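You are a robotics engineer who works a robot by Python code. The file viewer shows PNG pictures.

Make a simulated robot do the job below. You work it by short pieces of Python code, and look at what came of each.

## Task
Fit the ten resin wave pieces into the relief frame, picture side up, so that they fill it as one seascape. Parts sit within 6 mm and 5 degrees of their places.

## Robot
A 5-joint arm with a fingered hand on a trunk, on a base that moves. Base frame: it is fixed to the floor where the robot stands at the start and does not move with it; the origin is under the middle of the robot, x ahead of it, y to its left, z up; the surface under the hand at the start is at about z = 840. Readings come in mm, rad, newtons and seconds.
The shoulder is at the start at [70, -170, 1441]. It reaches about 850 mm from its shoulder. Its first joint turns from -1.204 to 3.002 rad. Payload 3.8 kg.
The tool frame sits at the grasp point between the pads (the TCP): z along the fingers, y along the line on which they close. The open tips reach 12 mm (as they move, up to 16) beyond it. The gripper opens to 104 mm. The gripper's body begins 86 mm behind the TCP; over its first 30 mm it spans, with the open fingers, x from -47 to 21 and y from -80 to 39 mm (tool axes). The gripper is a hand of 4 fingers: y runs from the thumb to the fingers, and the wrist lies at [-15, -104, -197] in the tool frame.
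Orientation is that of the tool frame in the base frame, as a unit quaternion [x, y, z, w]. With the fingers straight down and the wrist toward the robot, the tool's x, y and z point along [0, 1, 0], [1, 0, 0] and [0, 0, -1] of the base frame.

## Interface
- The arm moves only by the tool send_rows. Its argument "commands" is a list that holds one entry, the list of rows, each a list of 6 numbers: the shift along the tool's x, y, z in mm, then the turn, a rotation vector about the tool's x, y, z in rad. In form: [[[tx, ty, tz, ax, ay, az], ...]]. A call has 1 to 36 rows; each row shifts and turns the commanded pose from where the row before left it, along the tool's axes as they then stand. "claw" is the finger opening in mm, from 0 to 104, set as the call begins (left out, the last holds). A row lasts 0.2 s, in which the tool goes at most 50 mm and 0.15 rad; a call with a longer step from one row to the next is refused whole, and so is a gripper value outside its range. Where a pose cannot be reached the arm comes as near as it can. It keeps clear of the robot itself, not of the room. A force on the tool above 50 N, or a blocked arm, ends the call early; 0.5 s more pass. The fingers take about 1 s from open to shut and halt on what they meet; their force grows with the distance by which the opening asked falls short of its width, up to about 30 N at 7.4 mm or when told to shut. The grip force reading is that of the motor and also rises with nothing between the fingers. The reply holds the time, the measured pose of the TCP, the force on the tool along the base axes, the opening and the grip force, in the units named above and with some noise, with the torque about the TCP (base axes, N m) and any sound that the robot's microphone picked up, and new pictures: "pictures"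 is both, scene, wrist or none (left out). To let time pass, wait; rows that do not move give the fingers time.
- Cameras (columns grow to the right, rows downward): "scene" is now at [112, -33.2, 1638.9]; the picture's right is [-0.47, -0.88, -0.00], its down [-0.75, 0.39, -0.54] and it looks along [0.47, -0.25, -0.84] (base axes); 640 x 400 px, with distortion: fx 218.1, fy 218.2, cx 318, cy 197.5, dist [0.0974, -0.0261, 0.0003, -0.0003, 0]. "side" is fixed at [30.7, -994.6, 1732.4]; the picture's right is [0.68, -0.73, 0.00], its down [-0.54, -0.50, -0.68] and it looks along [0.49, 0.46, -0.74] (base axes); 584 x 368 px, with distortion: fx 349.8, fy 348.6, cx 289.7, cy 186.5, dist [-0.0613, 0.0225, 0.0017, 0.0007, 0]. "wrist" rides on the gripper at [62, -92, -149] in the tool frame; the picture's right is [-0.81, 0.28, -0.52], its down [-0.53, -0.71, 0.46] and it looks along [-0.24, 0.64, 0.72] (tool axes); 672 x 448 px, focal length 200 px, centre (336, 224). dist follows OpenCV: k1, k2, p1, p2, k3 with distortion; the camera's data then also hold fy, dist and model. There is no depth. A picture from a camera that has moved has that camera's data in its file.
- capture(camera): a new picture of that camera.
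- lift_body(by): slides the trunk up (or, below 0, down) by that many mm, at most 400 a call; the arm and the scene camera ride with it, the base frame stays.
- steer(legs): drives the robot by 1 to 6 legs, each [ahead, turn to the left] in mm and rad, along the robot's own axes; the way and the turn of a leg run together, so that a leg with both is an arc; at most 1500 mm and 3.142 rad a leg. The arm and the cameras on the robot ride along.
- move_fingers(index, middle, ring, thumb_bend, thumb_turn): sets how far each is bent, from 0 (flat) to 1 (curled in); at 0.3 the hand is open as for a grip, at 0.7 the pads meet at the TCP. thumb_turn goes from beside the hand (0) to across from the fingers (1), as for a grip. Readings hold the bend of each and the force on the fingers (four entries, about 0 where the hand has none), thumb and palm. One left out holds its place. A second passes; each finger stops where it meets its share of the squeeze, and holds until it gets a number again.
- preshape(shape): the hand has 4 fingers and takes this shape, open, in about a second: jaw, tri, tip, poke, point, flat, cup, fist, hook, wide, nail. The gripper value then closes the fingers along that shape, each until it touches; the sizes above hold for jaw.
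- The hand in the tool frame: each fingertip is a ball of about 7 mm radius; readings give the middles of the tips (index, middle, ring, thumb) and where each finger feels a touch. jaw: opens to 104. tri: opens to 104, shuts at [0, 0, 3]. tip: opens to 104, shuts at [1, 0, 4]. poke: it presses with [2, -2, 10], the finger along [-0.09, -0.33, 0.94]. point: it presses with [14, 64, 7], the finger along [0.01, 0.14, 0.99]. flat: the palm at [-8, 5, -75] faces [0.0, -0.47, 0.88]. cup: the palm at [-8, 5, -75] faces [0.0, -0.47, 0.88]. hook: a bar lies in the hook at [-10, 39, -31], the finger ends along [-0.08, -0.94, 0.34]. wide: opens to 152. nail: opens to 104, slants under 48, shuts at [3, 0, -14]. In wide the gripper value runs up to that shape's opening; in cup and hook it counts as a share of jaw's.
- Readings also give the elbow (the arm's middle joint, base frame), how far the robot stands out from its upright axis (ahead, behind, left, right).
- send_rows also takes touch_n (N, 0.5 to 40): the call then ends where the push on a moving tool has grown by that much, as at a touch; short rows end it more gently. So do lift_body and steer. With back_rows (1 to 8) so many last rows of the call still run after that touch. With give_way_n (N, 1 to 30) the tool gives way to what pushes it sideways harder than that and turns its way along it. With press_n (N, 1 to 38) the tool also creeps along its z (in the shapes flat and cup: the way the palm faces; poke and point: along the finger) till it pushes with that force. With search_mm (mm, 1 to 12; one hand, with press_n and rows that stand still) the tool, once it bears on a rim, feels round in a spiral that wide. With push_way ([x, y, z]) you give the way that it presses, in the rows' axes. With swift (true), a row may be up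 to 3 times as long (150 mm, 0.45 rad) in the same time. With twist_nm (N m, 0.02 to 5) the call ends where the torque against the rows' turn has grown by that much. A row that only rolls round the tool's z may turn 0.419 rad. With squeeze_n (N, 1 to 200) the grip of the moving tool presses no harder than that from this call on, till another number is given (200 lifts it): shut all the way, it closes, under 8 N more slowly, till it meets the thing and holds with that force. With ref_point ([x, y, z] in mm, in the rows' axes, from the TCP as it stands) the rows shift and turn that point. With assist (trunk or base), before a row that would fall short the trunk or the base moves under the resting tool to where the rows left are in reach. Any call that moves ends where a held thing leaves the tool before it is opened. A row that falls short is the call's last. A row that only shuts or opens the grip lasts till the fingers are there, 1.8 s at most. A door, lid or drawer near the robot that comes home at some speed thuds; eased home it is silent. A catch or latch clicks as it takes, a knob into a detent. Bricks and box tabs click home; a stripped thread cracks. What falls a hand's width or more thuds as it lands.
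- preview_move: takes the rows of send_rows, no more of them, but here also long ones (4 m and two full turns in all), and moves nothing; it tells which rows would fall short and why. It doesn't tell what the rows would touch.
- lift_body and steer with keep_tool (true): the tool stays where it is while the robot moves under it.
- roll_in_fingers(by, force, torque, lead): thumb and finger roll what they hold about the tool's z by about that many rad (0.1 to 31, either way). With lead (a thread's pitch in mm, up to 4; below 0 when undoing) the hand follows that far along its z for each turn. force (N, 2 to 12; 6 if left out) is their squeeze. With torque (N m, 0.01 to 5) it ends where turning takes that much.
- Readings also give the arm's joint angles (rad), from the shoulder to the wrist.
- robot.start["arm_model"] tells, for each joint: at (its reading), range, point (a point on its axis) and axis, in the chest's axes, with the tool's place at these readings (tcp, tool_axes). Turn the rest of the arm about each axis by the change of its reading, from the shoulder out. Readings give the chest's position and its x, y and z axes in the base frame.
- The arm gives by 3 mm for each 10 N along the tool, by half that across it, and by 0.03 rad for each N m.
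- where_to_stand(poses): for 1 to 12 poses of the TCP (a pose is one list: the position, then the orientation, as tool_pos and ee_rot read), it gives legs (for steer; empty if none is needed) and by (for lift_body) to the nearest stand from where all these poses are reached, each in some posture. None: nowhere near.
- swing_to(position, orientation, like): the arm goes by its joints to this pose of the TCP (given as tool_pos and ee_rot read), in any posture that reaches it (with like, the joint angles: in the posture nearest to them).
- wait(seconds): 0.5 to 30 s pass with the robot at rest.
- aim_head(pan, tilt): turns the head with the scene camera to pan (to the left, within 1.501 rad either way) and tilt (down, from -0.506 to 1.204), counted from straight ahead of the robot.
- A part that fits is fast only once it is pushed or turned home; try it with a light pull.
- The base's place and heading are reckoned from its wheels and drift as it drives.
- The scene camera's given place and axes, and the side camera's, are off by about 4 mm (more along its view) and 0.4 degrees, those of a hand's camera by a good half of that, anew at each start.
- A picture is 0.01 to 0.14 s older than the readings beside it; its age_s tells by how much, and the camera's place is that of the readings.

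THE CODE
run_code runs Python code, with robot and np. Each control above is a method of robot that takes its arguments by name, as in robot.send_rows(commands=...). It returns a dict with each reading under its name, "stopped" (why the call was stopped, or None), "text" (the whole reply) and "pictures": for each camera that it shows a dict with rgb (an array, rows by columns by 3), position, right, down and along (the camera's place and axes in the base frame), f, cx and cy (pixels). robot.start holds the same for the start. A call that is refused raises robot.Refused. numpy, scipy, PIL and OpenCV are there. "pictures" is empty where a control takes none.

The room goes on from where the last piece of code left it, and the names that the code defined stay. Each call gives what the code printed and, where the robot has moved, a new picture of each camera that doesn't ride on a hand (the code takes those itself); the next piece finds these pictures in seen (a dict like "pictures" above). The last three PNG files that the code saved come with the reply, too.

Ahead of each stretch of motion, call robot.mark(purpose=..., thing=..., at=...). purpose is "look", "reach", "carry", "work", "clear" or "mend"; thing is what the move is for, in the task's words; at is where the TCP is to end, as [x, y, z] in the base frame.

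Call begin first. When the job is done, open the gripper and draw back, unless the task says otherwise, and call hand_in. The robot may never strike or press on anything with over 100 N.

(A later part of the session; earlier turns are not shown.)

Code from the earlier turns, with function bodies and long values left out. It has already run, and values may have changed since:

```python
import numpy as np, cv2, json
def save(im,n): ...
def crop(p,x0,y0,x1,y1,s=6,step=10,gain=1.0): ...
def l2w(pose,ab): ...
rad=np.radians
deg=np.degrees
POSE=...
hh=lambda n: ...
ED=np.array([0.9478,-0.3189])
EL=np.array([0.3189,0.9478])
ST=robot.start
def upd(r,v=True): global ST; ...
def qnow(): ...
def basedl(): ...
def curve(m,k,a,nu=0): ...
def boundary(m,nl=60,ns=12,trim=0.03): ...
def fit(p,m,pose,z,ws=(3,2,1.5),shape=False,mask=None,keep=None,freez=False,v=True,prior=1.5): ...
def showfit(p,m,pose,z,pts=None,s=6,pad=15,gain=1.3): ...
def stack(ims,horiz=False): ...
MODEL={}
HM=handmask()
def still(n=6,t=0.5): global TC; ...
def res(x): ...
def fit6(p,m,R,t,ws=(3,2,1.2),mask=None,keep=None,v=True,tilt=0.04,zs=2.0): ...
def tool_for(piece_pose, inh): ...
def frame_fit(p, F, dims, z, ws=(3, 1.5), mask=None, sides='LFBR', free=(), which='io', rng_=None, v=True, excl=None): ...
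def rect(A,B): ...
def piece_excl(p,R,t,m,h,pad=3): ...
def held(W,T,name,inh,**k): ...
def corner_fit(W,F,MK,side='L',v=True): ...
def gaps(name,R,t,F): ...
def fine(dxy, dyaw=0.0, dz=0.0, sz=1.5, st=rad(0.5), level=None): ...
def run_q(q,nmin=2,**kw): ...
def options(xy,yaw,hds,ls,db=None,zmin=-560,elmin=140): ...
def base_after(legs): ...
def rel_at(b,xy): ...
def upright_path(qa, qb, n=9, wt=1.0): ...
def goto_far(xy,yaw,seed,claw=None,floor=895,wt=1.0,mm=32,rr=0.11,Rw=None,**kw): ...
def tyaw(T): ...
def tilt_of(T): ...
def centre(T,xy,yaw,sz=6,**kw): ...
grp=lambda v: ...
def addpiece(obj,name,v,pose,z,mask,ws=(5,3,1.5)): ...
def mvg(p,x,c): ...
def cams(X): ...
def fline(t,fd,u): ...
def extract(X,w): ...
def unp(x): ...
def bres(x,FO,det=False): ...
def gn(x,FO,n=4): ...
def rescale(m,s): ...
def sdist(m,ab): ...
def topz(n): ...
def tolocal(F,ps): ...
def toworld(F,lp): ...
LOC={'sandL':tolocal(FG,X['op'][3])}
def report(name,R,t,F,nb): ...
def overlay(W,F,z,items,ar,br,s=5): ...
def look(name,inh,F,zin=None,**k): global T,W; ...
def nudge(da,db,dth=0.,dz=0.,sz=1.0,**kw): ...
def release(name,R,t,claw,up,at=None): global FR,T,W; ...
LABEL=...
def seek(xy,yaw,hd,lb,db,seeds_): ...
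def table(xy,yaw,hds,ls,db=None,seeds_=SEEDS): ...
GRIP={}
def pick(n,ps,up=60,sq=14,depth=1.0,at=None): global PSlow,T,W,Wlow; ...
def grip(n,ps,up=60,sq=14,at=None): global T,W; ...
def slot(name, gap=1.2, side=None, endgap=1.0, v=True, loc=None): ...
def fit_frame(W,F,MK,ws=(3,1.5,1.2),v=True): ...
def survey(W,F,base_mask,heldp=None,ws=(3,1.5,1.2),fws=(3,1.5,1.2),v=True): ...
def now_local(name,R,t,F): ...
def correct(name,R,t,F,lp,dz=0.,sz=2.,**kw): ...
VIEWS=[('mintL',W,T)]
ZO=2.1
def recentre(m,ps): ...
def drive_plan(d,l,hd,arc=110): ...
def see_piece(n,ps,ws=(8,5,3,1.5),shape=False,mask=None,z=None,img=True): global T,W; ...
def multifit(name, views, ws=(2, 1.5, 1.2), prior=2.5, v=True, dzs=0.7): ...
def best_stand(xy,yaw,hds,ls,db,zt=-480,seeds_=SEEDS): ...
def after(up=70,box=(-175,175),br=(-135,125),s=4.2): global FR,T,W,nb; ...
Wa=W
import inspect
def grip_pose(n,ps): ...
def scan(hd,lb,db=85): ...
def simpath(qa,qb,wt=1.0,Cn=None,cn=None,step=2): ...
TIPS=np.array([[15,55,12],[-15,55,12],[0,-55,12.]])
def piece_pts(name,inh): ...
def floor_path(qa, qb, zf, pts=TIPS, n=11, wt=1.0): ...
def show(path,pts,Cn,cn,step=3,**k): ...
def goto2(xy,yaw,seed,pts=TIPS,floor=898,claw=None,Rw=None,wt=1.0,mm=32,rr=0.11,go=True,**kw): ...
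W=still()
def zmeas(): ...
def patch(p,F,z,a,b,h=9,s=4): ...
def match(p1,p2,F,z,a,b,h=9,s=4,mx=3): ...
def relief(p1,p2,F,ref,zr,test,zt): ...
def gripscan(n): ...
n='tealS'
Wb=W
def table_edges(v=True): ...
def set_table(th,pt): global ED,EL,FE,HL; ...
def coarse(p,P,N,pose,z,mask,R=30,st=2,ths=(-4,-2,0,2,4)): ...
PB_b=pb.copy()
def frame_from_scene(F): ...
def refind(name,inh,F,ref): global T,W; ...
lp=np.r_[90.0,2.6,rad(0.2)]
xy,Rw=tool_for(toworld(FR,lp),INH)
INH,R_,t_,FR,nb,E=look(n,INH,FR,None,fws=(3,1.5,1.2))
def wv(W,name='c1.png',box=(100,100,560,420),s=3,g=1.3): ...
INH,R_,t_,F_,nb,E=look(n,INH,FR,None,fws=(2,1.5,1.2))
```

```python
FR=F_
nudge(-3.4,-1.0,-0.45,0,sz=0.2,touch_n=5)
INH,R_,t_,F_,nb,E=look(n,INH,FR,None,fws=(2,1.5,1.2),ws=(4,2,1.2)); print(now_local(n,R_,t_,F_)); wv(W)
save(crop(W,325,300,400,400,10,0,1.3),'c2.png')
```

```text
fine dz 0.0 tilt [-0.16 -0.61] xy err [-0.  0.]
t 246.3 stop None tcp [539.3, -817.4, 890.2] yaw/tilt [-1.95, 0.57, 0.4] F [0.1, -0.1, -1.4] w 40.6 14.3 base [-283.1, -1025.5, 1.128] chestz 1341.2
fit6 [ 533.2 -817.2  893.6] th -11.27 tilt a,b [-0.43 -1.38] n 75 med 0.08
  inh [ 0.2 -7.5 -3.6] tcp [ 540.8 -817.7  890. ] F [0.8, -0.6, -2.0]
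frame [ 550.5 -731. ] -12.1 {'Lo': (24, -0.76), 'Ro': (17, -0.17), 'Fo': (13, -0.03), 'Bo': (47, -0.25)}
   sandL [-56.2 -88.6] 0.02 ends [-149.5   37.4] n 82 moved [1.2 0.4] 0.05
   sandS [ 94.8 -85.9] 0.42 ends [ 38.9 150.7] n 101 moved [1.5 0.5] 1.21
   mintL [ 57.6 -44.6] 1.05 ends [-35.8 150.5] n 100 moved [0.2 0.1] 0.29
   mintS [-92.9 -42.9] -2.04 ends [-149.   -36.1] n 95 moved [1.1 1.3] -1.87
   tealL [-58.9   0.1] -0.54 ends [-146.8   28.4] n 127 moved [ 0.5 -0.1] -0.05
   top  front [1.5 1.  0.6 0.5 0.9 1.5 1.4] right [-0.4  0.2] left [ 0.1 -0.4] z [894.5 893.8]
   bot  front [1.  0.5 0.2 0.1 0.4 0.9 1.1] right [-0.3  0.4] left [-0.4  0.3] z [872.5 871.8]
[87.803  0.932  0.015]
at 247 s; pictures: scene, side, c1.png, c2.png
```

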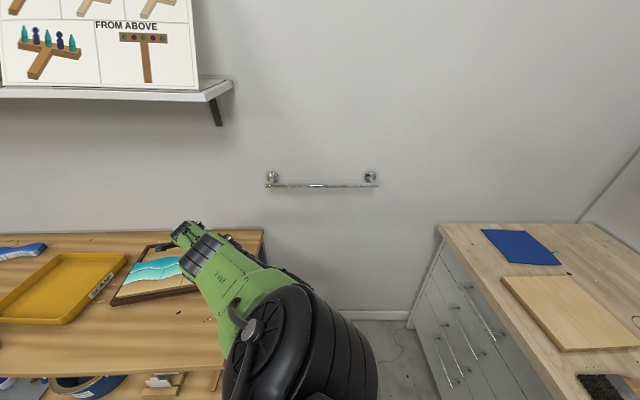

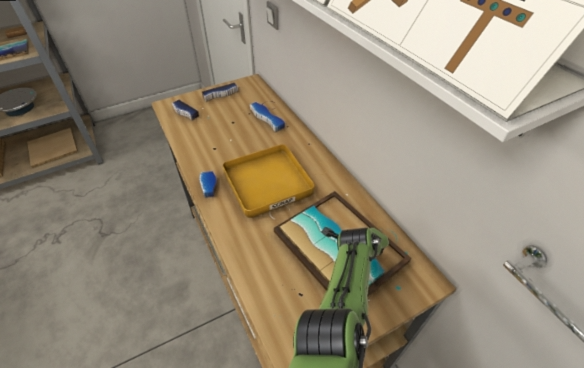

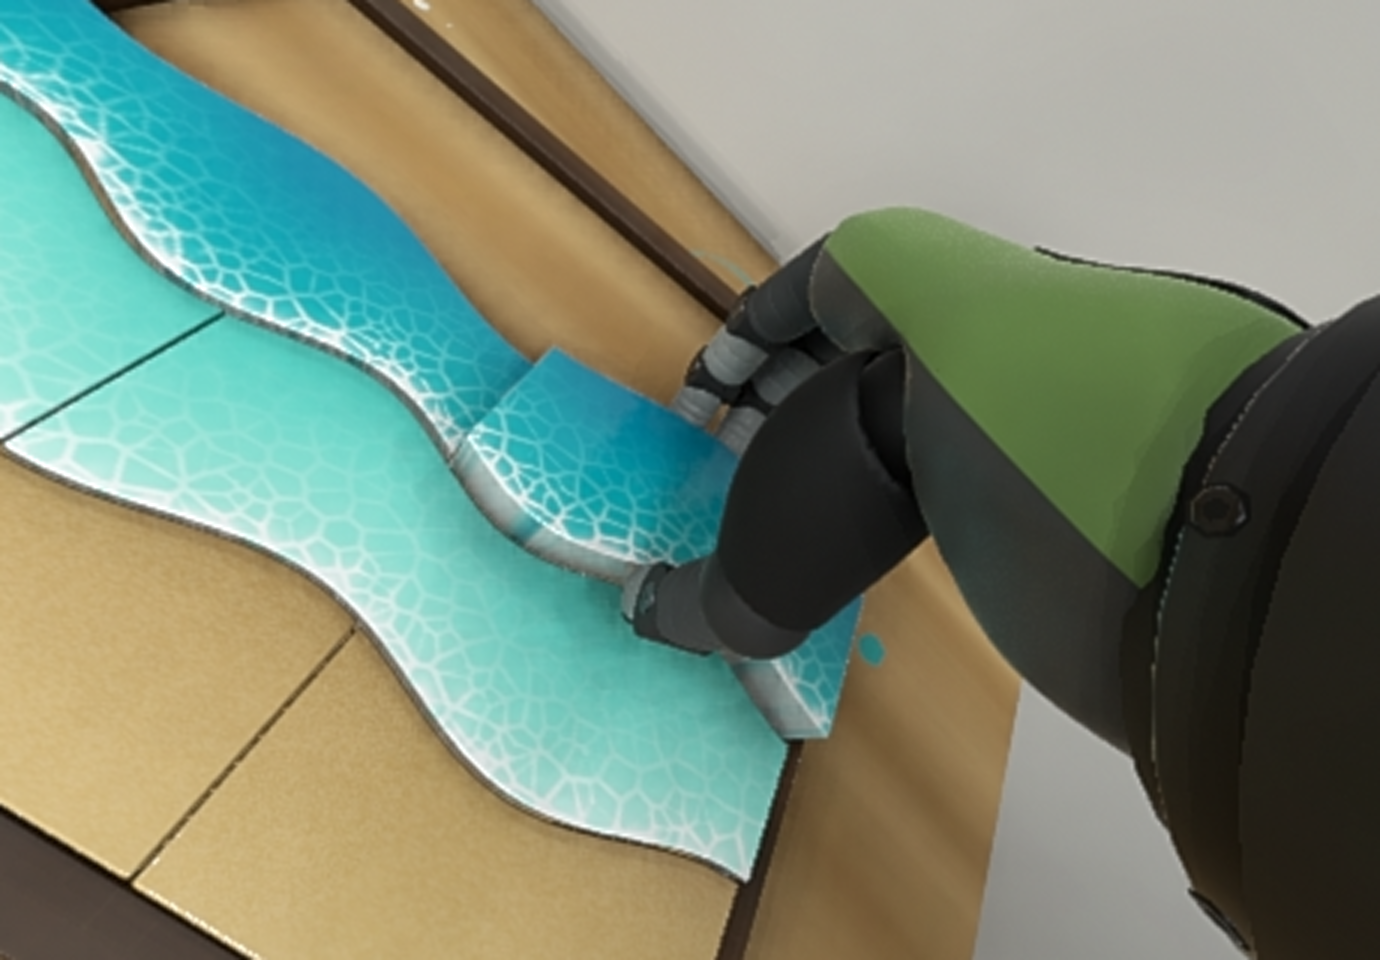

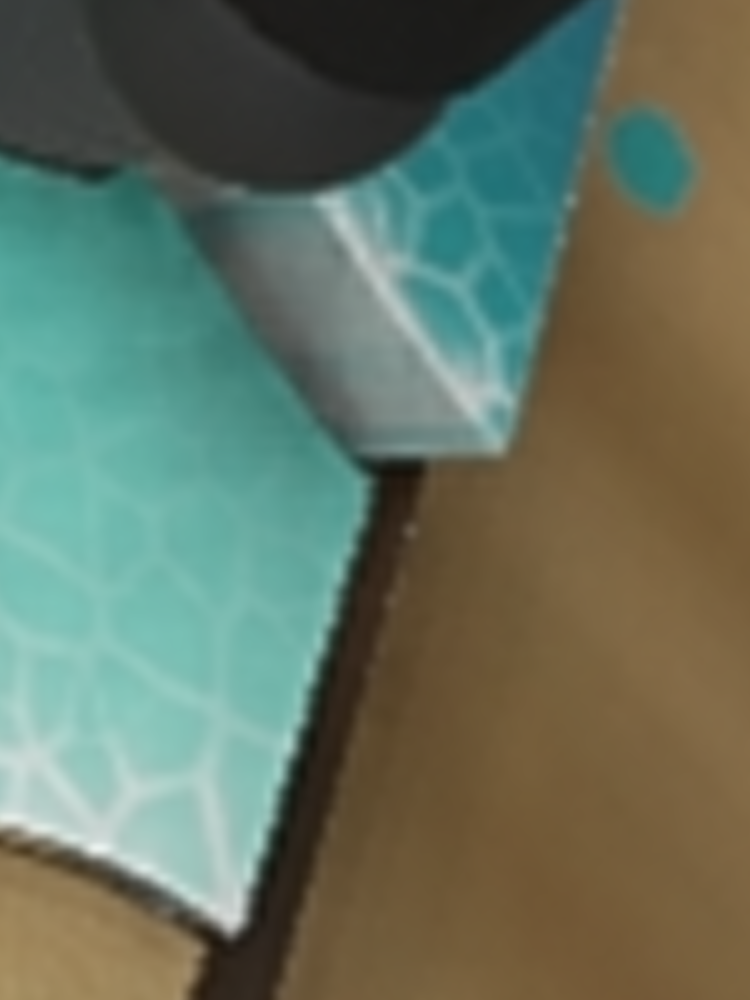

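```python
nudge(-1.3,0.0,-0.2,0,sz=0.3,touch_n=5)
INH,R_,t_,F_,nb,E=look(n,INH,FR,None,fws=(2,1.5,1.2),ws=(4,2,1.2)); print(now_local(n,R_,t_,F_))
save(crop(W,325,300,400,400,10,0,1.3),'c2.png')
```

```text
fine dz 0.0 tilt [-0.14 -0.32] xy err [-0.  0.]
t 247.9 stop None tcp [540.0, -815.3, 890.3] yaw/tilt [-2.6, 0.83, 0.95] F [0.6, -0.4, -0.5] w 40.6 14.1 base [-283.1, -1025.5, 1.128] chestz 1341.2
fit6 [ 532.1 -817.   892.6] th -11.6 tilt a,b [-0.31 -0.4 ] n 76 med 0.1
  inh [-0.1 -7.4 -3.4] tcp [ 539.5 -817.2  889.3] F [-0.3, -0.2, -1.7]
frame [ 548.9 -731.9] -12.01 {'Lo': (25, -0.55), 'Ro': (17, -0.17), 'Fo': (12, -0.03), 'Bo': (47, -0.17)}
   sandL [-56.1 -88.5] -0.0 ends [-149.4   37.5] n 82 moved [1.3 0.5] 0.02
   sandS [ 94.9 -85.8] 0.41 ends [ 39.  150.8] n 99 moved [1.6 0.6] 1.2
   mintL [ 57.6 -44.5] 1.02 ends [-35.8 150.5] n 101 moved [0.2 0.2] 0.25
   mintS [-93.4 -42.8] -2.14 ends [-149.6  -36.6] n 103 moved [0.6 1.4] -1.97
   tealL [-60.4   0.3] -0.3 ends [-148.3   27. ] n 128 moved [-1.   0.2] 0.19
   top  front [1.4 1.  1.1 0.9 0.6 0.7 0.3] right [0.9 1.3] left [-0.1 -0.2] z [893.1 892.4]
   bot  front [1.2 0.8 1.  0.7 0.5 0.5 0.3] right [1.  1.4] left [-0.3 -0. ] z [871.1 870.4]
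[86.666  1.153  0.007]
at 248 s; pictures: scene, side, c2.png
```

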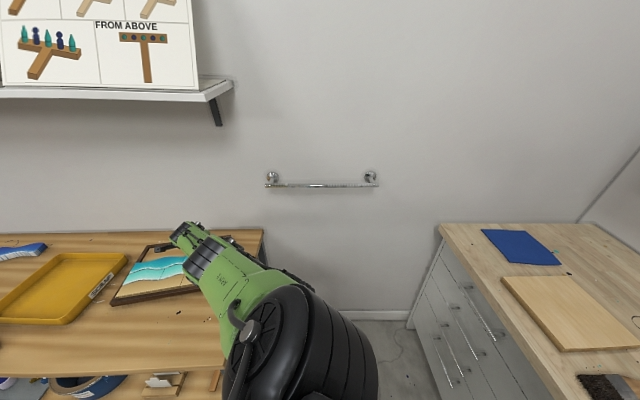

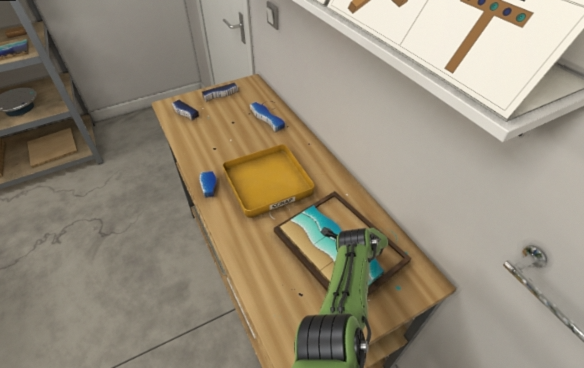

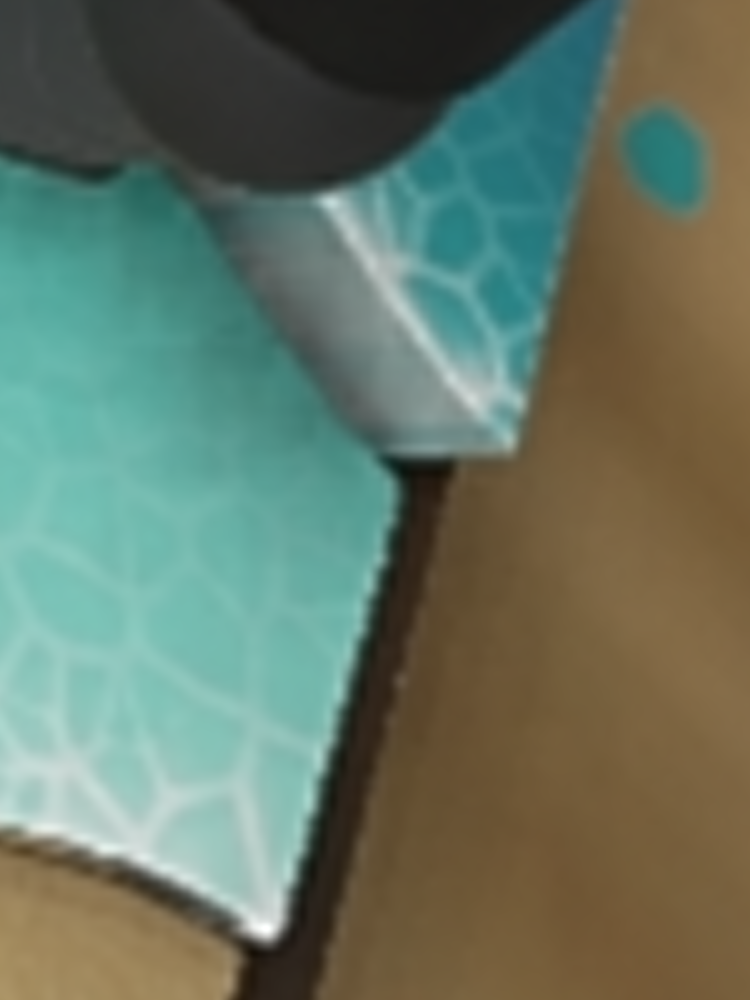

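```python
FR=F_
for k in ('tealL','mintL'): LOC[k]=tolocal(FR,nb[k])
R2,t2=release(n,R_,t_,claw=58,up=70); Wrel=W
assert t2[2]<topz(n)+3
after(70)
relief(Wrel,W,FR,[(-20,-58),(0,-50),(20,-48),(40,-50),(60,-55),(80,-58),(100,-55),(120,-48),(135,-48),(10,-35),(-60,-60)],878,[(-50,-12),(-20,-8),(10,-2),(40,-8),(42,3),(58,-12),(60,0),(75,-5),(135,-10)],881.1)
```

```text
t 250.1 stop None tcp [540.1, -815.7, 889.8] yaw/tilt [-2.6, 0.83, 0.95] F [0.0, 0.4, -1.1] w 57.6 0.0 base [-283.1, -1025.5, 1.128] chestz 1341.2
fit6 [ 531.5 -816.2  882.9] th -11.01 tilt a,b [-1.05 -2.67] n 75 med 0.09
  top should be 881.1
t 252.0 stop None tcp [539.2, -816.0, 960.5] yaw/tilt [-2.76, 0.75, 0.87] F [0.1, 0.4, -0.7] w 57.6 0.0 base [-283.1, -1025.5, 1.128] chestz 1410.8
frame [ 550.1 -731.3] -12.02 {'Lo': (47, -0.09), 'Ro': (29, -0.11), 'Fo': (33, 0.07), 'Bo': (48, 0.71)}
   sandL [-56.5 -88.6] -0.13 ends [-149.7   37.2] n 109 moved [1.  0.4] -0.11
   sandS [ 94.6 -86.2] 0.42 ends [ 38.7 150.5] n 128 moved [1.3 0.2] 1.21
   mintL [ 57.5 -44.6] 0.75 ends [-35.9 150.4] n 109 moved [-0.1 -0.1] -0.27
   mintS [-93.3 -43.1] -1.72 ends [-149.5  -36.5] n 124 moved [0.7 1.1] -1.54
   tealL [-61.1   0.8] -0.35 ends [-148.9   26.3] n 141 moved [-0.7  0.4] -0.05
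   tealS [85.6  2. ] 0.94 ends [ 24.9 148.7] n 99 moved [-0.5  1.5] -0.06
ref n 11 rms 0.047
[-50. -12.] dz 0.2 cross -0.03 sens 0.25 ncc 0.95
[-20.  -8.] dz -0.3 cross 0.01 sens 0.22 ncc 0.89
[10. -2.] dz -0.2 cross 0.08 sens 0.19 ncc 0.91
[40. -8.] dz 0.0 cross 0.01 sens 0.17 ncc 0.93
[42.  3.] dz -0.0 cross -0.07 sens 0.19 ncc 0.85
[ 58. -12.] dz -0.2 cross 0.06 sens 0.16 ncc 0.93
[60.  0.] dz 0.6 cross -0.14 sens 0.18 ncc 0.84
[75. -5.] dz 0.4 cross -0.03 sens 0.18 ncc 0.89
at 252 s; pictures: scene, side, c2.png
```

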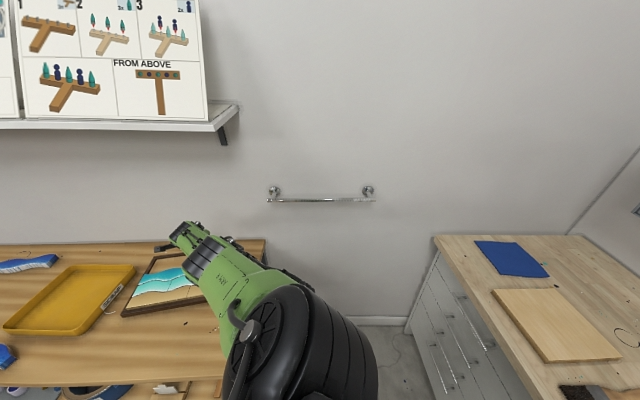

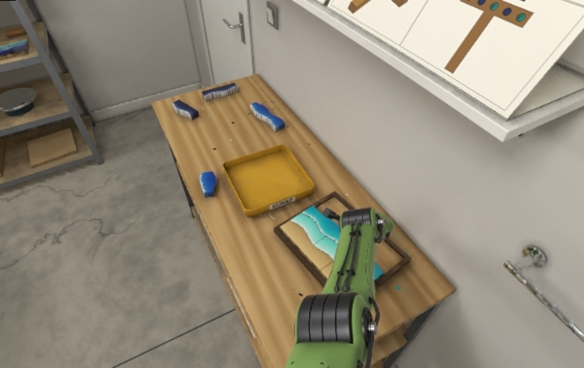

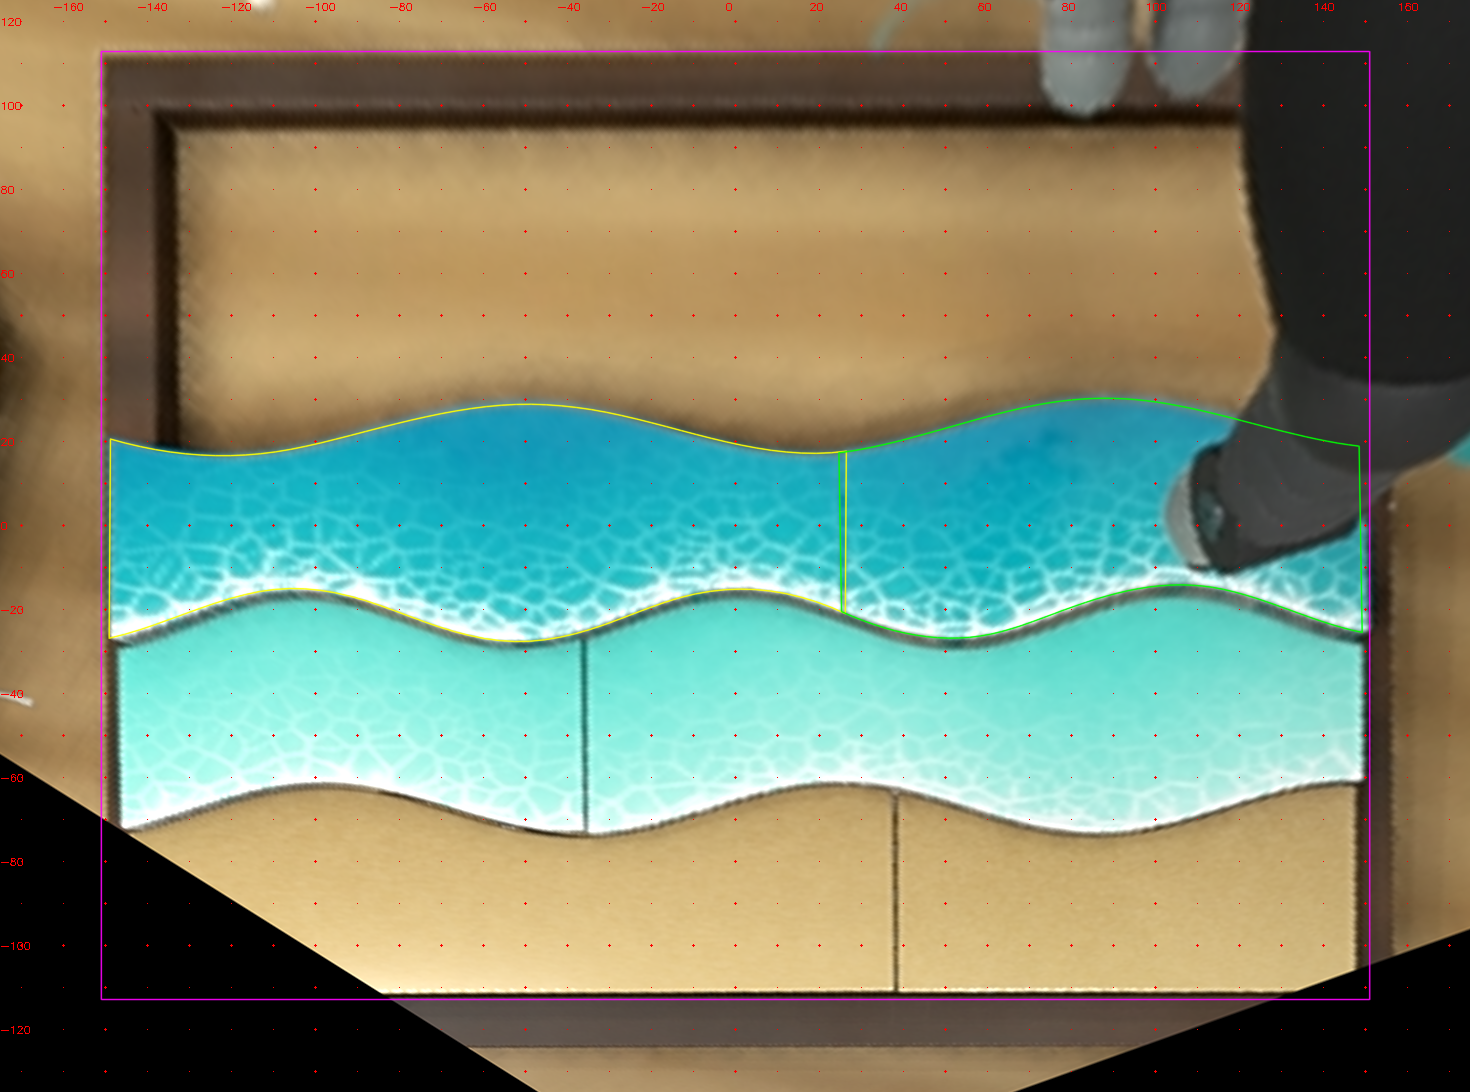

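```python
n='blueL'; zt=840+ZO+hh(n); MODEL.pop('blueL_v1',None)
Wc=[v for v in VIEWS if v[0]=='tealL_t'][0][1]
vs=[(Wb,PB_b,zt,HM)]
for Wx in (Wa,Wc):
    p=coarse(Wx,*boundary(MODEL[n]),np.r_[859.4,-83.1,rad(-10)],zt,HM,R=24); p,_,_,E=fit(Wx,MODEL[n],p,zt,(4,2.5,1.5),False,HM); vs.append((Wx,p,zt,HM))
m,pss,zs=multifit(n,vs,ws=(2.5,2,1.5)); print({k:v.round(1).tolist() for k,v in m.items()})
save(stack([showfit(v[0],m,p,z) for v,p,z in zip(vs,pss,zs)]),'c1.png')
```

```text
coarse 9.5 [24 14] -2
fit [ 868.  -111.8] -11.53 z 869.1 n 92 med|r| 0.56 L [196.6]
coarse 5.7 [24 14] -2
fit [ 868.9 -110.7] -11.59 z 869.1 n 57 med|r| 0.47 L [196.6]
blueL L [197.2] n [111, 105, 59] dz [-0.  0.  0.] centroid [-0.4 -0.2]
{'a': [-98.7, 98.5], 'f': [-19.2, -21.6, -26.1, -30.2, -27.6, -20.2, -15.6, -12.6, -14.9, -21.9, -21.0], 'b': [11.7, 16.7, 23.0, 25.4, 21.4, 15.7, 15.0, 20.1, 26.5, 27.2, 22.5]}
at 252 s; pictures: c1.png
```

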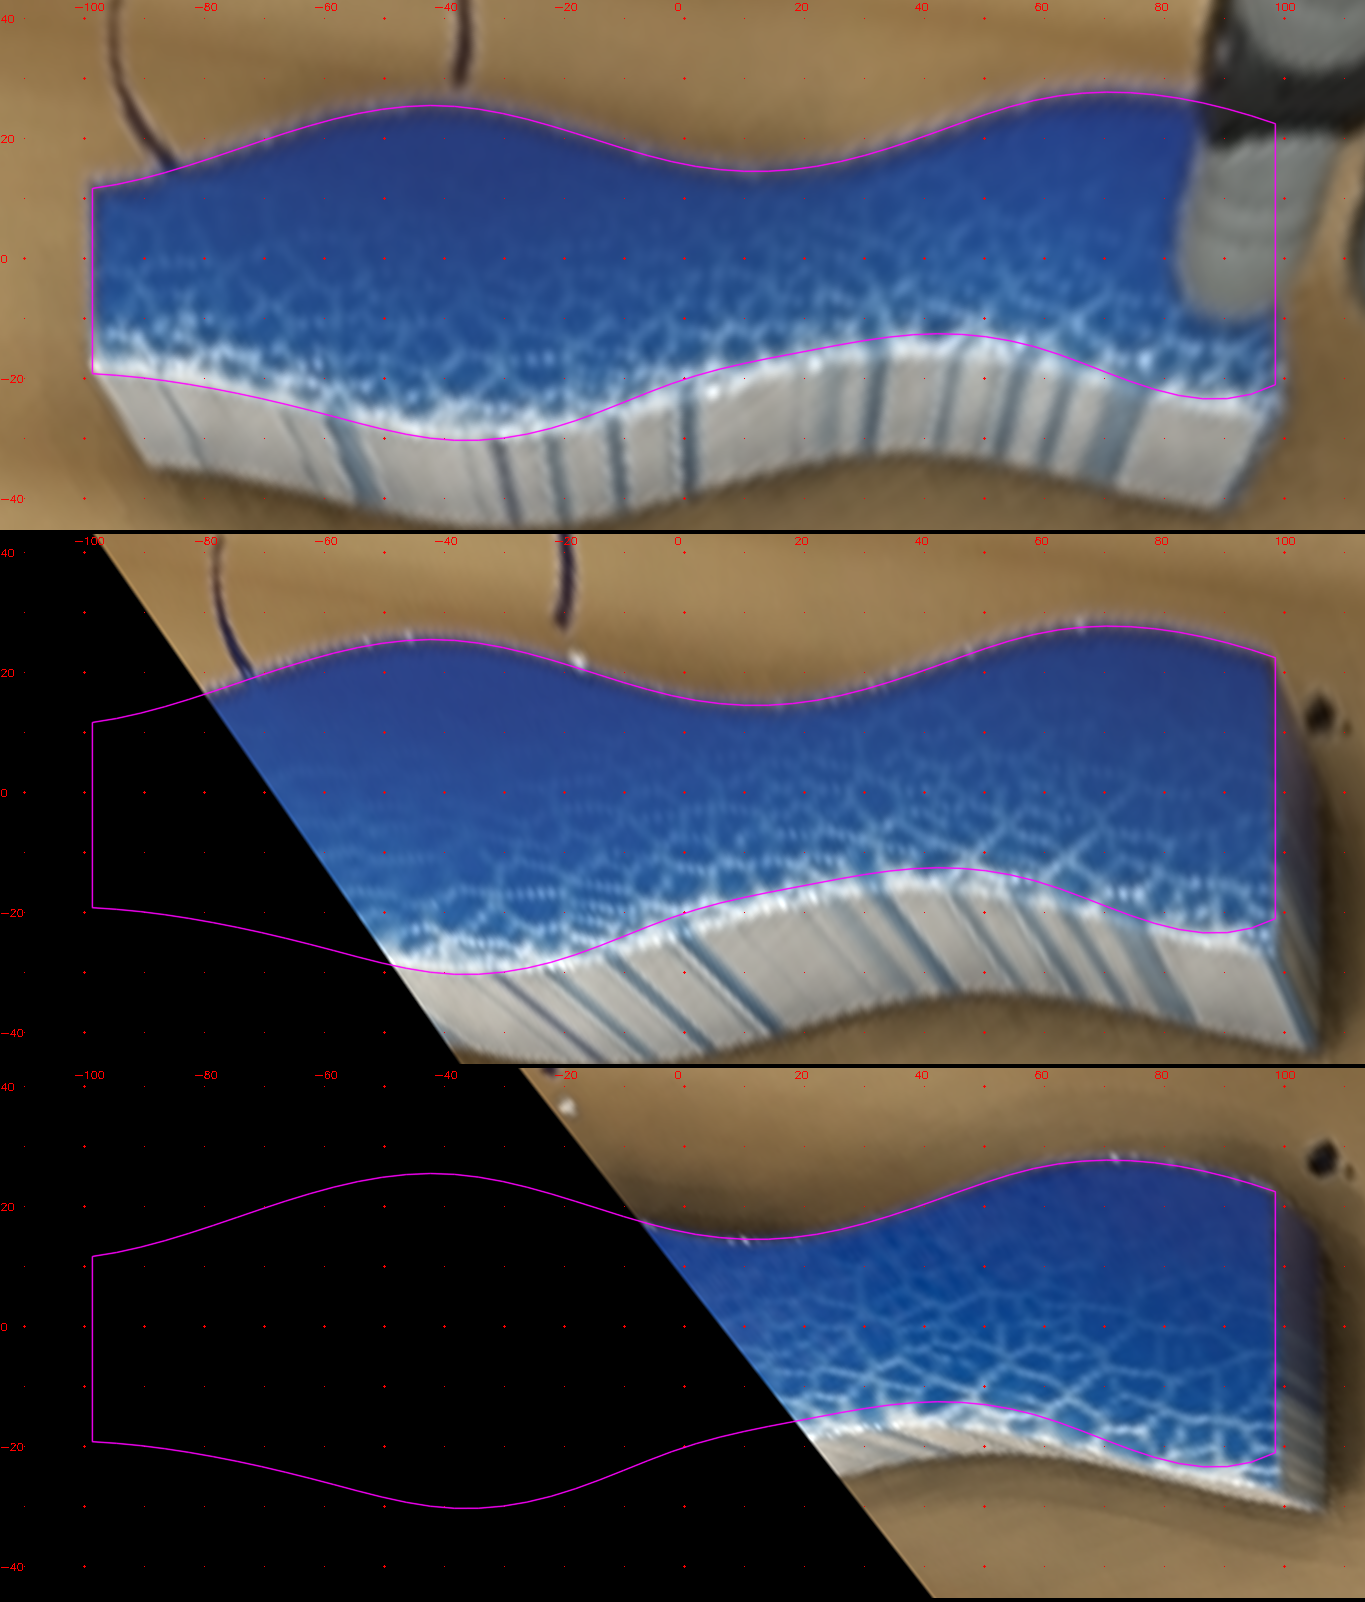

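```python
def sinfit(a,b,slope=True):
    best=None
    for per in np.arange(90,170,0.5):
        w=2*np.pi/per; A=np.c_[np.ones_like(a),np.sin(w*a),np.cos(w*a),a*slope]; x=np.linalg.lstsq(A,b,rcond=None)[0]; e=np.std(A@x-b)
        if best is None or e<best[0]: best=(e,w,x,per)
    e,w,x,per=best; print('sin rms',e.round(2),'period',per,'amp',np.hypot(x[1],x[2]).round(2),'mean',x[0].round(1),'slope deg',deg(x[3]).round(2)); return w,x
def rowback(names):
    Q=[]
    for k in names:
        m_=MODEL[k]; a=np.linspace(*m_['a'],30); Q.append(l2w(np.r_[LOC[k][:2],np.pi/2+LOC[k][2]],np.c_[a,curve(m_,'b',a)]))
    return np.vstack(Q)
Q=rowback(['tealL','tealS']); wT,xT=sinfit(Q[:,0],Q[:,1])
for k in ('tealL','tealS','mintL'):
    a=np.linspace(*MODEL[k]['a'],40); sinfit(a,curve(MODEL[k],'f',a)); sinfit(a,curve(MODEL[k],'b',a))
a=np.linspace(*m['a'],60); wB,xB=sinfit(a,curve(m,'b',a))
aR=149.2; wave=lambda w,x,a:x[1]*np.sin(w*a)+x[2]*np.cos(w*a)
m2=dict(a=m['a'].copy()); ak=np.linspace(*m['a'],11)
m2['b']=xB[0]+wave(wB,xB,ak); m2['f']=xB[0]-44+wave(wT,xT,ak-m['a'][1]+aR)
pss2=[p+[0,0,xB[3]] for p in pss]
save(stack([showfit(v[0],m2,p,z) for v,p,z in zip(vs,pss2,zs)]),'c1.png')
```

```text
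sin rms 0.18 period 139.0 amp 6.08 mean 23.5 slope deg 0.44
sin rms 0.07 period 106.5 amp 6.32 mean -22.1 slope deg 0.31
sin rms 0.09 period 142.0 amp 5.98 mean 22.1 slope deg 0.59
sin rms 0.12 period 108.0 amp 6.3 mean -22.4 slope deg -0.82
sin rms 0.03 period 144.0 amp 6.37 mean 21.8 slope deg -0.3
sin rms 0.08 period 127.0 amp 6.29 mean -22.1 slope deg -0.53
sin rms 0.07 period 104.5 amp 6.15 mean 22.3 slope deg -0.5
sin rms 0.11 period 114.5 amp 6.1 mean 20.3 slope deg 1.19
at 252 s; pictures: c1.png
```

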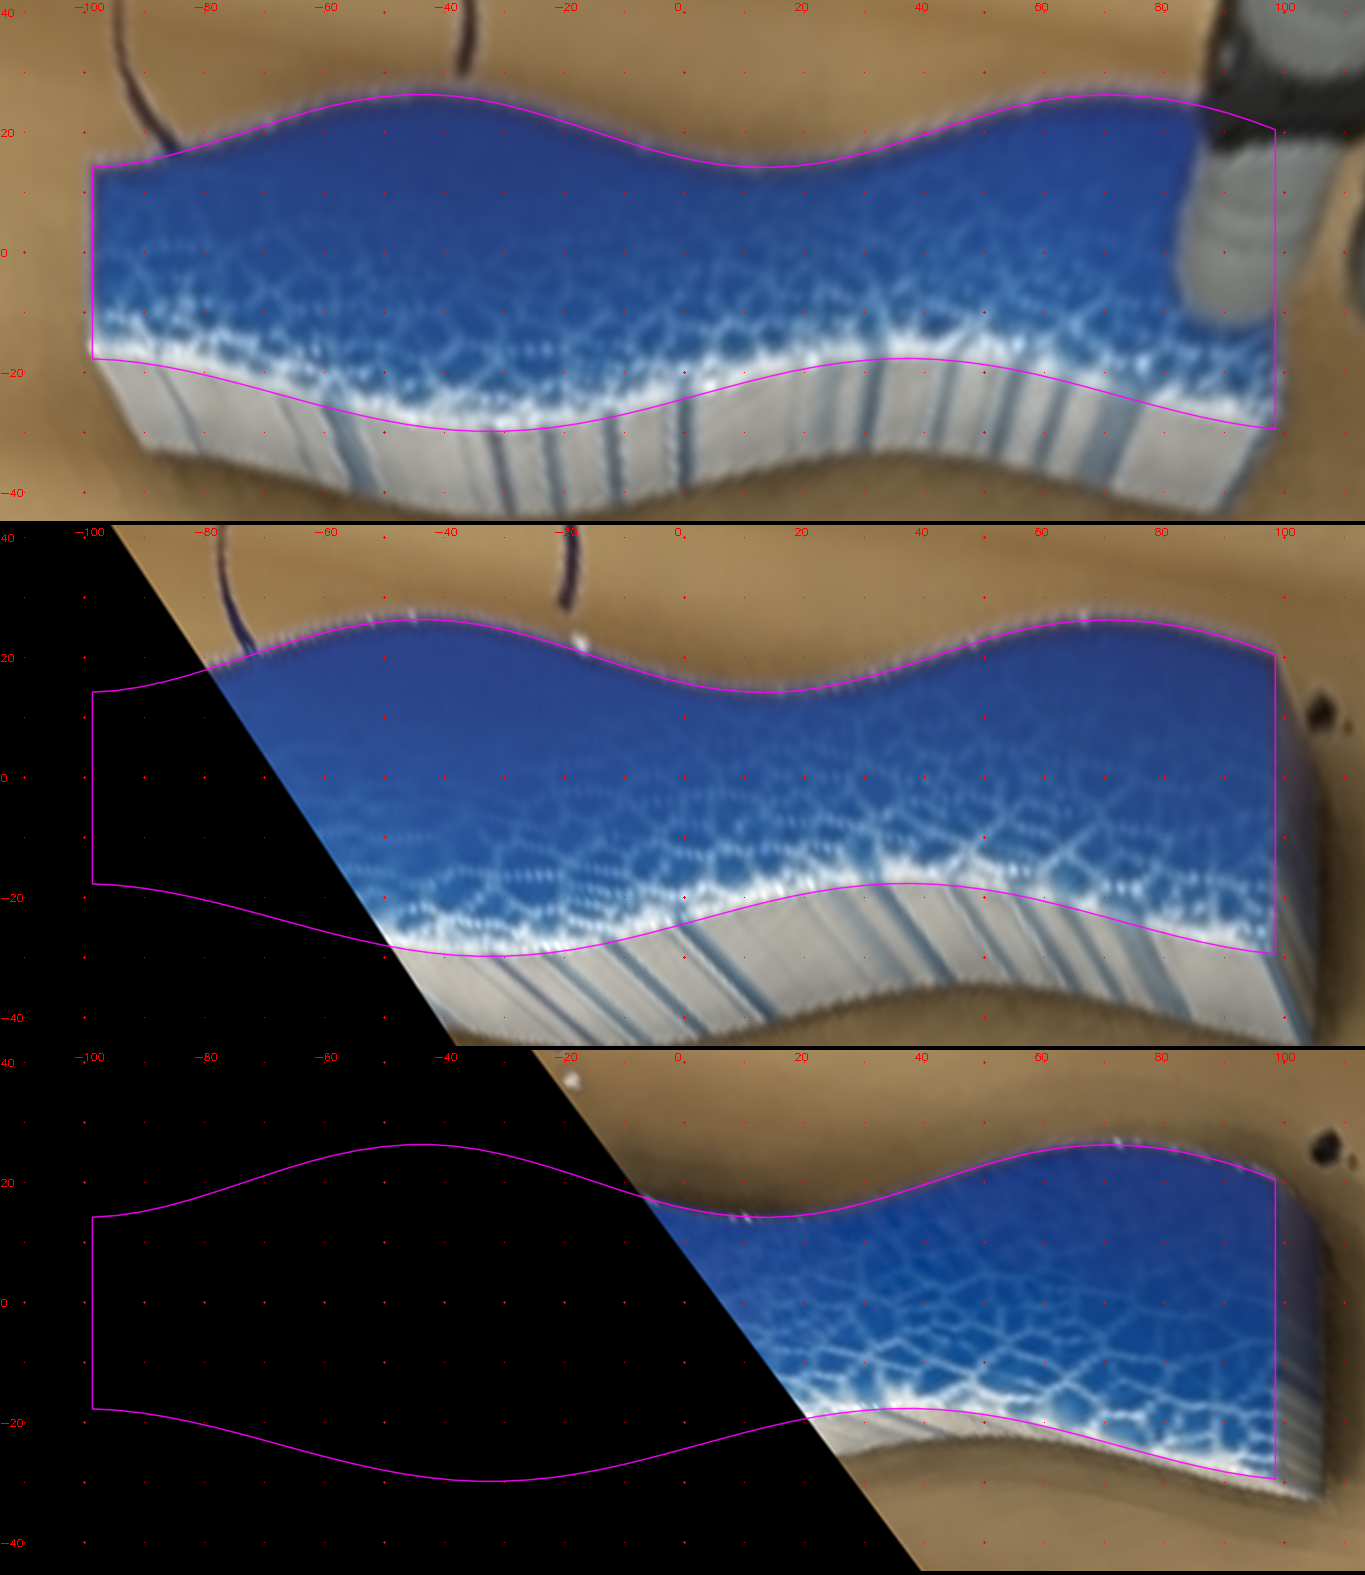

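```python
MODEL[n],POSE[n]=recentre(m2,pss2[0]); print(POSE[n],{k:v.round(1).tolist() for k,v in MODEL[n].items()}); gripscan(n)
_fit0,_fit60=fit,fit6
def isdark(m): return any(np.array_equal(m['a'],MODEL[k]['a']) for k in MODEL if k[:4] in('blue','navy'))
nofront=lambda P,N:N[:,1]>-0.5
def fit(p,m,pose,z,ws=(3,2,1.2),shape=False,mask=None,**k):
    if isdark(m) and 'keep' not in k: k['keep']=nofront
    return _fit0(p,m,pose,z,ws,shape,mask,**k)
def fit6(p,m,R,t,ws=(3,2,1.2),mask=None,**k):
    if isdark(m) and 'keep' not in k: k['keep']=nofront
    return _fit60(p,m,R,t,ws,mask,**k)
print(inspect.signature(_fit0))
GRIP[n]=(2,2); g,yw,wd=grip_pose(n,POSE[n]); print(g,deg(yw),wd,g@ED,g@EL)
table(g,yw,[42,48,54,60,66],range(-300,-60,15),FE-346)
lp=slot(n); pw=toworld(FR,lp); print(pw[:2]@ED,pw[:2]@EL)
table(pw[:2],pw[2]+rad(2),[48,54,60,66],range(-1080,-800,15),FE-346); print(qnow().round(2))
```

```text
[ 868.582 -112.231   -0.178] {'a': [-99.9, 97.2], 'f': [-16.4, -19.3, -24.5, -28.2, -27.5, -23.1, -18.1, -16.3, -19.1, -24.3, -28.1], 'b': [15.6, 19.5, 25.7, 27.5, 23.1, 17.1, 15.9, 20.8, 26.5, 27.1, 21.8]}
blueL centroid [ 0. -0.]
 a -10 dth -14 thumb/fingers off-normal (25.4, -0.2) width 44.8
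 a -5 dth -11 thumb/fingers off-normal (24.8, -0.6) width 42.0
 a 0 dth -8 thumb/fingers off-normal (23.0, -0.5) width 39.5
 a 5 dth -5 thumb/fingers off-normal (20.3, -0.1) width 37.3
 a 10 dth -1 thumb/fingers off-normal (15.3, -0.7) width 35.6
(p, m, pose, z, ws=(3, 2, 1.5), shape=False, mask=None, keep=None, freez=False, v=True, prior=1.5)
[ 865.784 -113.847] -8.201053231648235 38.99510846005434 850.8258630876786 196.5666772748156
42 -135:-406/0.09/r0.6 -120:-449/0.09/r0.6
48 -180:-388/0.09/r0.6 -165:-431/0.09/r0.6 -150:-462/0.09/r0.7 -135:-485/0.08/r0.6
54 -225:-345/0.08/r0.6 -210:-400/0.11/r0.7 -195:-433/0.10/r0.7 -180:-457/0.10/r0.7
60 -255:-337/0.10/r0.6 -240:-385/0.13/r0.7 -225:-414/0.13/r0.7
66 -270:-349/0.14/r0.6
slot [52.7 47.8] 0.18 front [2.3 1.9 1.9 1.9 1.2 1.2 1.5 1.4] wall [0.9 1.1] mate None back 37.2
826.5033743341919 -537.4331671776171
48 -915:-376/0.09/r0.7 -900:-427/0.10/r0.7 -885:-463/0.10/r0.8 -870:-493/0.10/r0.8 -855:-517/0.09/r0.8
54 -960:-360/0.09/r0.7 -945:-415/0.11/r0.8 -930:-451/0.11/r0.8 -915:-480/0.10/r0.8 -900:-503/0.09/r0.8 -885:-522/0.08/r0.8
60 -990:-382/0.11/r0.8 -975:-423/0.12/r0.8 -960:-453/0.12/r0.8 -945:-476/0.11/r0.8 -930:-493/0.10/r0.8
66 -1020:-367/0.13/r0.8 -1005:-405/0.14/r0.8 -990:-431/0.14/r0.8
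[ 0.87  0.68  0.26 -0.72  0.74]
at 252 s; pictures: none, as the robot has not moved
```

```python
robot.mark(purpose='reach',thing=LABEL[n],at=[float(g[0]),float(g[1]),866.])
upd(robot.steer(legs=drive_plan(FE-346,-190,54))); print(basedl())
W=still(); T=TC; p=coarse(W,*boundary(MODEL[n]),POSE[n],zt,HM,R=30)
ps,m=see_piece(n,p,(4,2.5,1.5))
wv(W,'c2.png',(0,0,672,448),2)
```

```text
legs [[110.0, 0.107], [651.195, 0.0], [110.0, -0.291]] max d 98
t 258.3 stop None tcp [877.3, -164.6, 959.5] yaw/tilt [-14.39, 0.74, 0.72] F [-0.5, -0.3, -0.1] w 57.6 0.0 base [28.7, -205.6, 0.921] chestz 1409.6
[  98.89 -182.53   52.77]
coarse 11.3 [10  4] -2
fit [ 871.3 -123.2] -11.32 z 869.1 n 64 med|r| 0.18 L [197.2]
  to go [-9.  40.2] 5.0 width 39.0 z 960.0
at 259 s; pictures: scene, side, c1.png, c2.png
```

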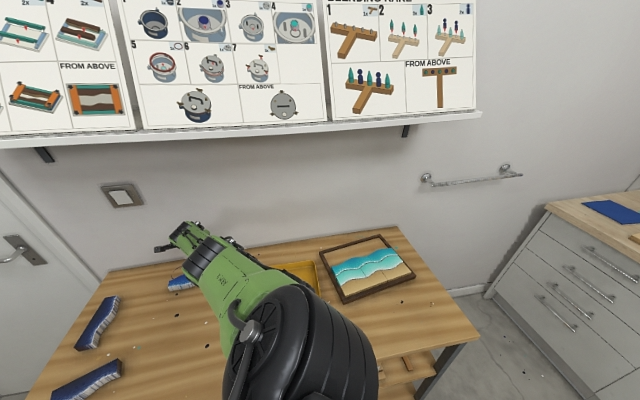

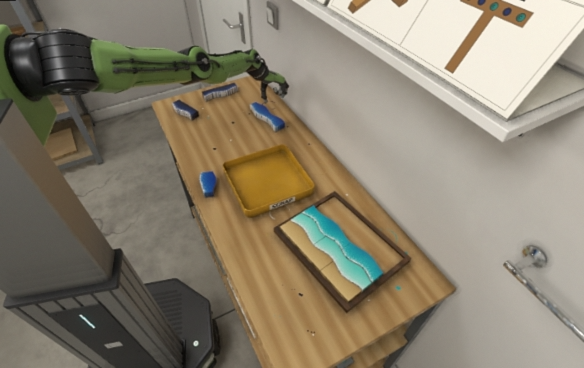

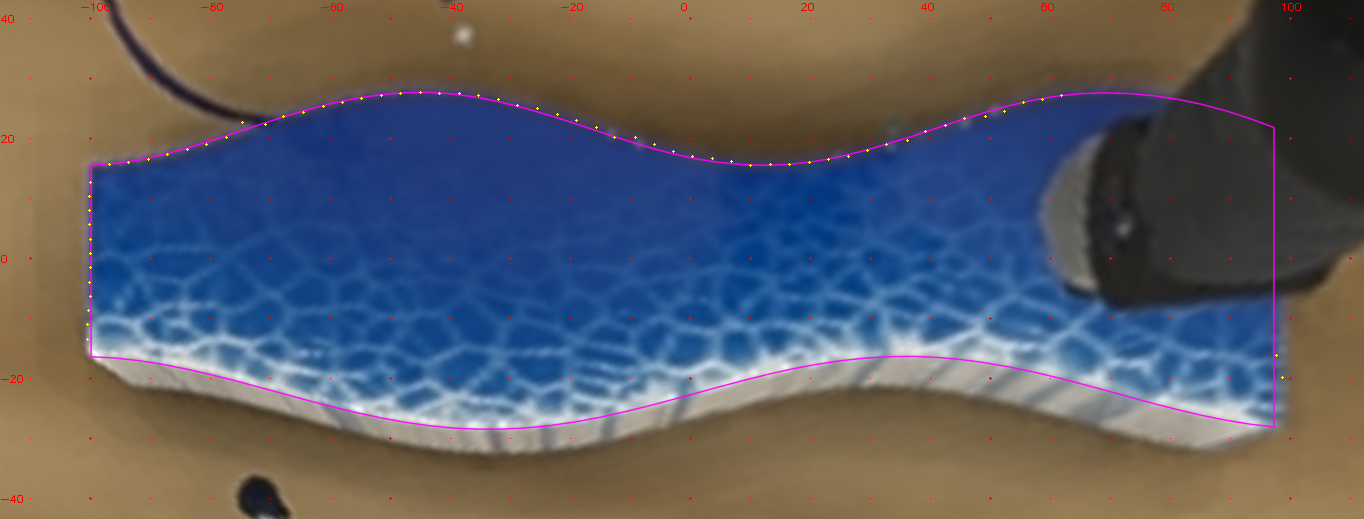

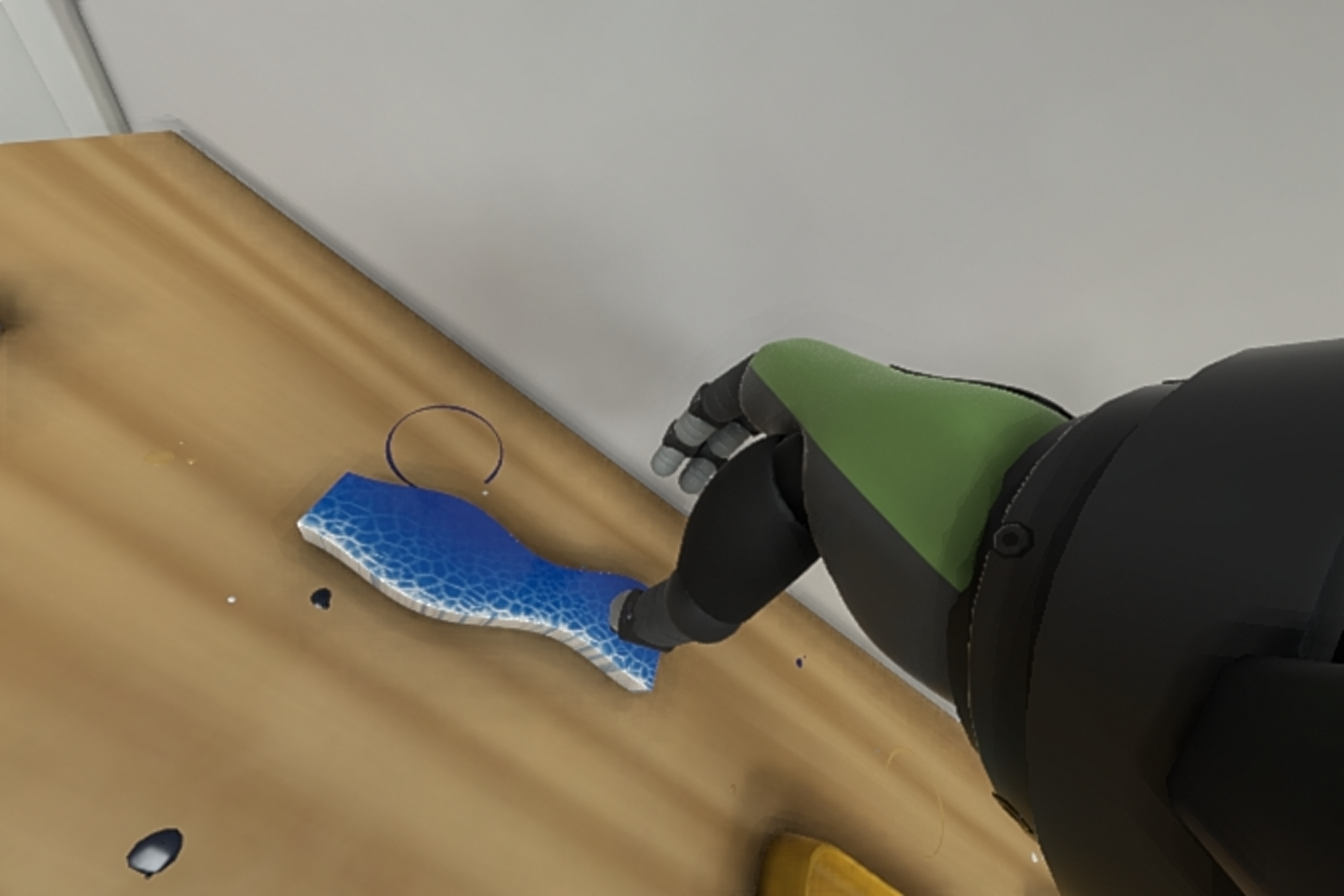

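```python
PB1=ps.copy(); GRIP[n]=(2,0); g,yw,wd=grip_pose(n,ps)
goto2(g,yw,qnow(),TIPS,floor=895)
upd(robot.lift_body(by=float(896-ST['tool_pos'][2])))
ps,m=see_piece(n,ps,(4,2,1.5))
vv=[v for v in VIEWS if v[0]=='blueL_t']
for v,p in zip(vv,(PB1,ps)): fit(v[1],MODEL[n],p,zt,(2,1.5),False,HM,freez=True)
```

```text
[ 0.84  0.64  0.42 -0.85  0.73] {'z': -439, 'sv': np.float64(0.108), 'mg': np.float64(0.38), 'el': 278} rows 2 lowest 947 max tilt 1.1 end z 971
t 260.3 stop None tcp [868.2, -126.3, 970.0] yaw/tilt [-11.28, -0.09, -0.07] F [0.2, -0.1, -0.4] w 57.6 0.1 base [28.7, -205.6, 0.92] chestz 1409.8
t 261.7 stop None tcp [868.0, -127.1, 897.0] yaw/tilt [-11.28, -0.09, -0.07] F [-0.1, -0.5, -0.5] w 57.6 0.1 base [28.7, -205.6, 0.92] chestz 1334.9
fit [ 870.4 -124. ] -11.03 z 869.1 n 55 med|r| 0.17 L [197.2]
  to go [-0.1  0.8] 0.3 width 39.1 z 896.6
fit [ 870.5 -123.6] -11.2 z 871.2 n 64 med|r| 0.13 L [197.2]
fit [ 869.8 -123.9] -11.04 z 869.9 n 56 med|r| 0.12 L [197.2]
at 262 s; pictures: scene, side, c1.png
```

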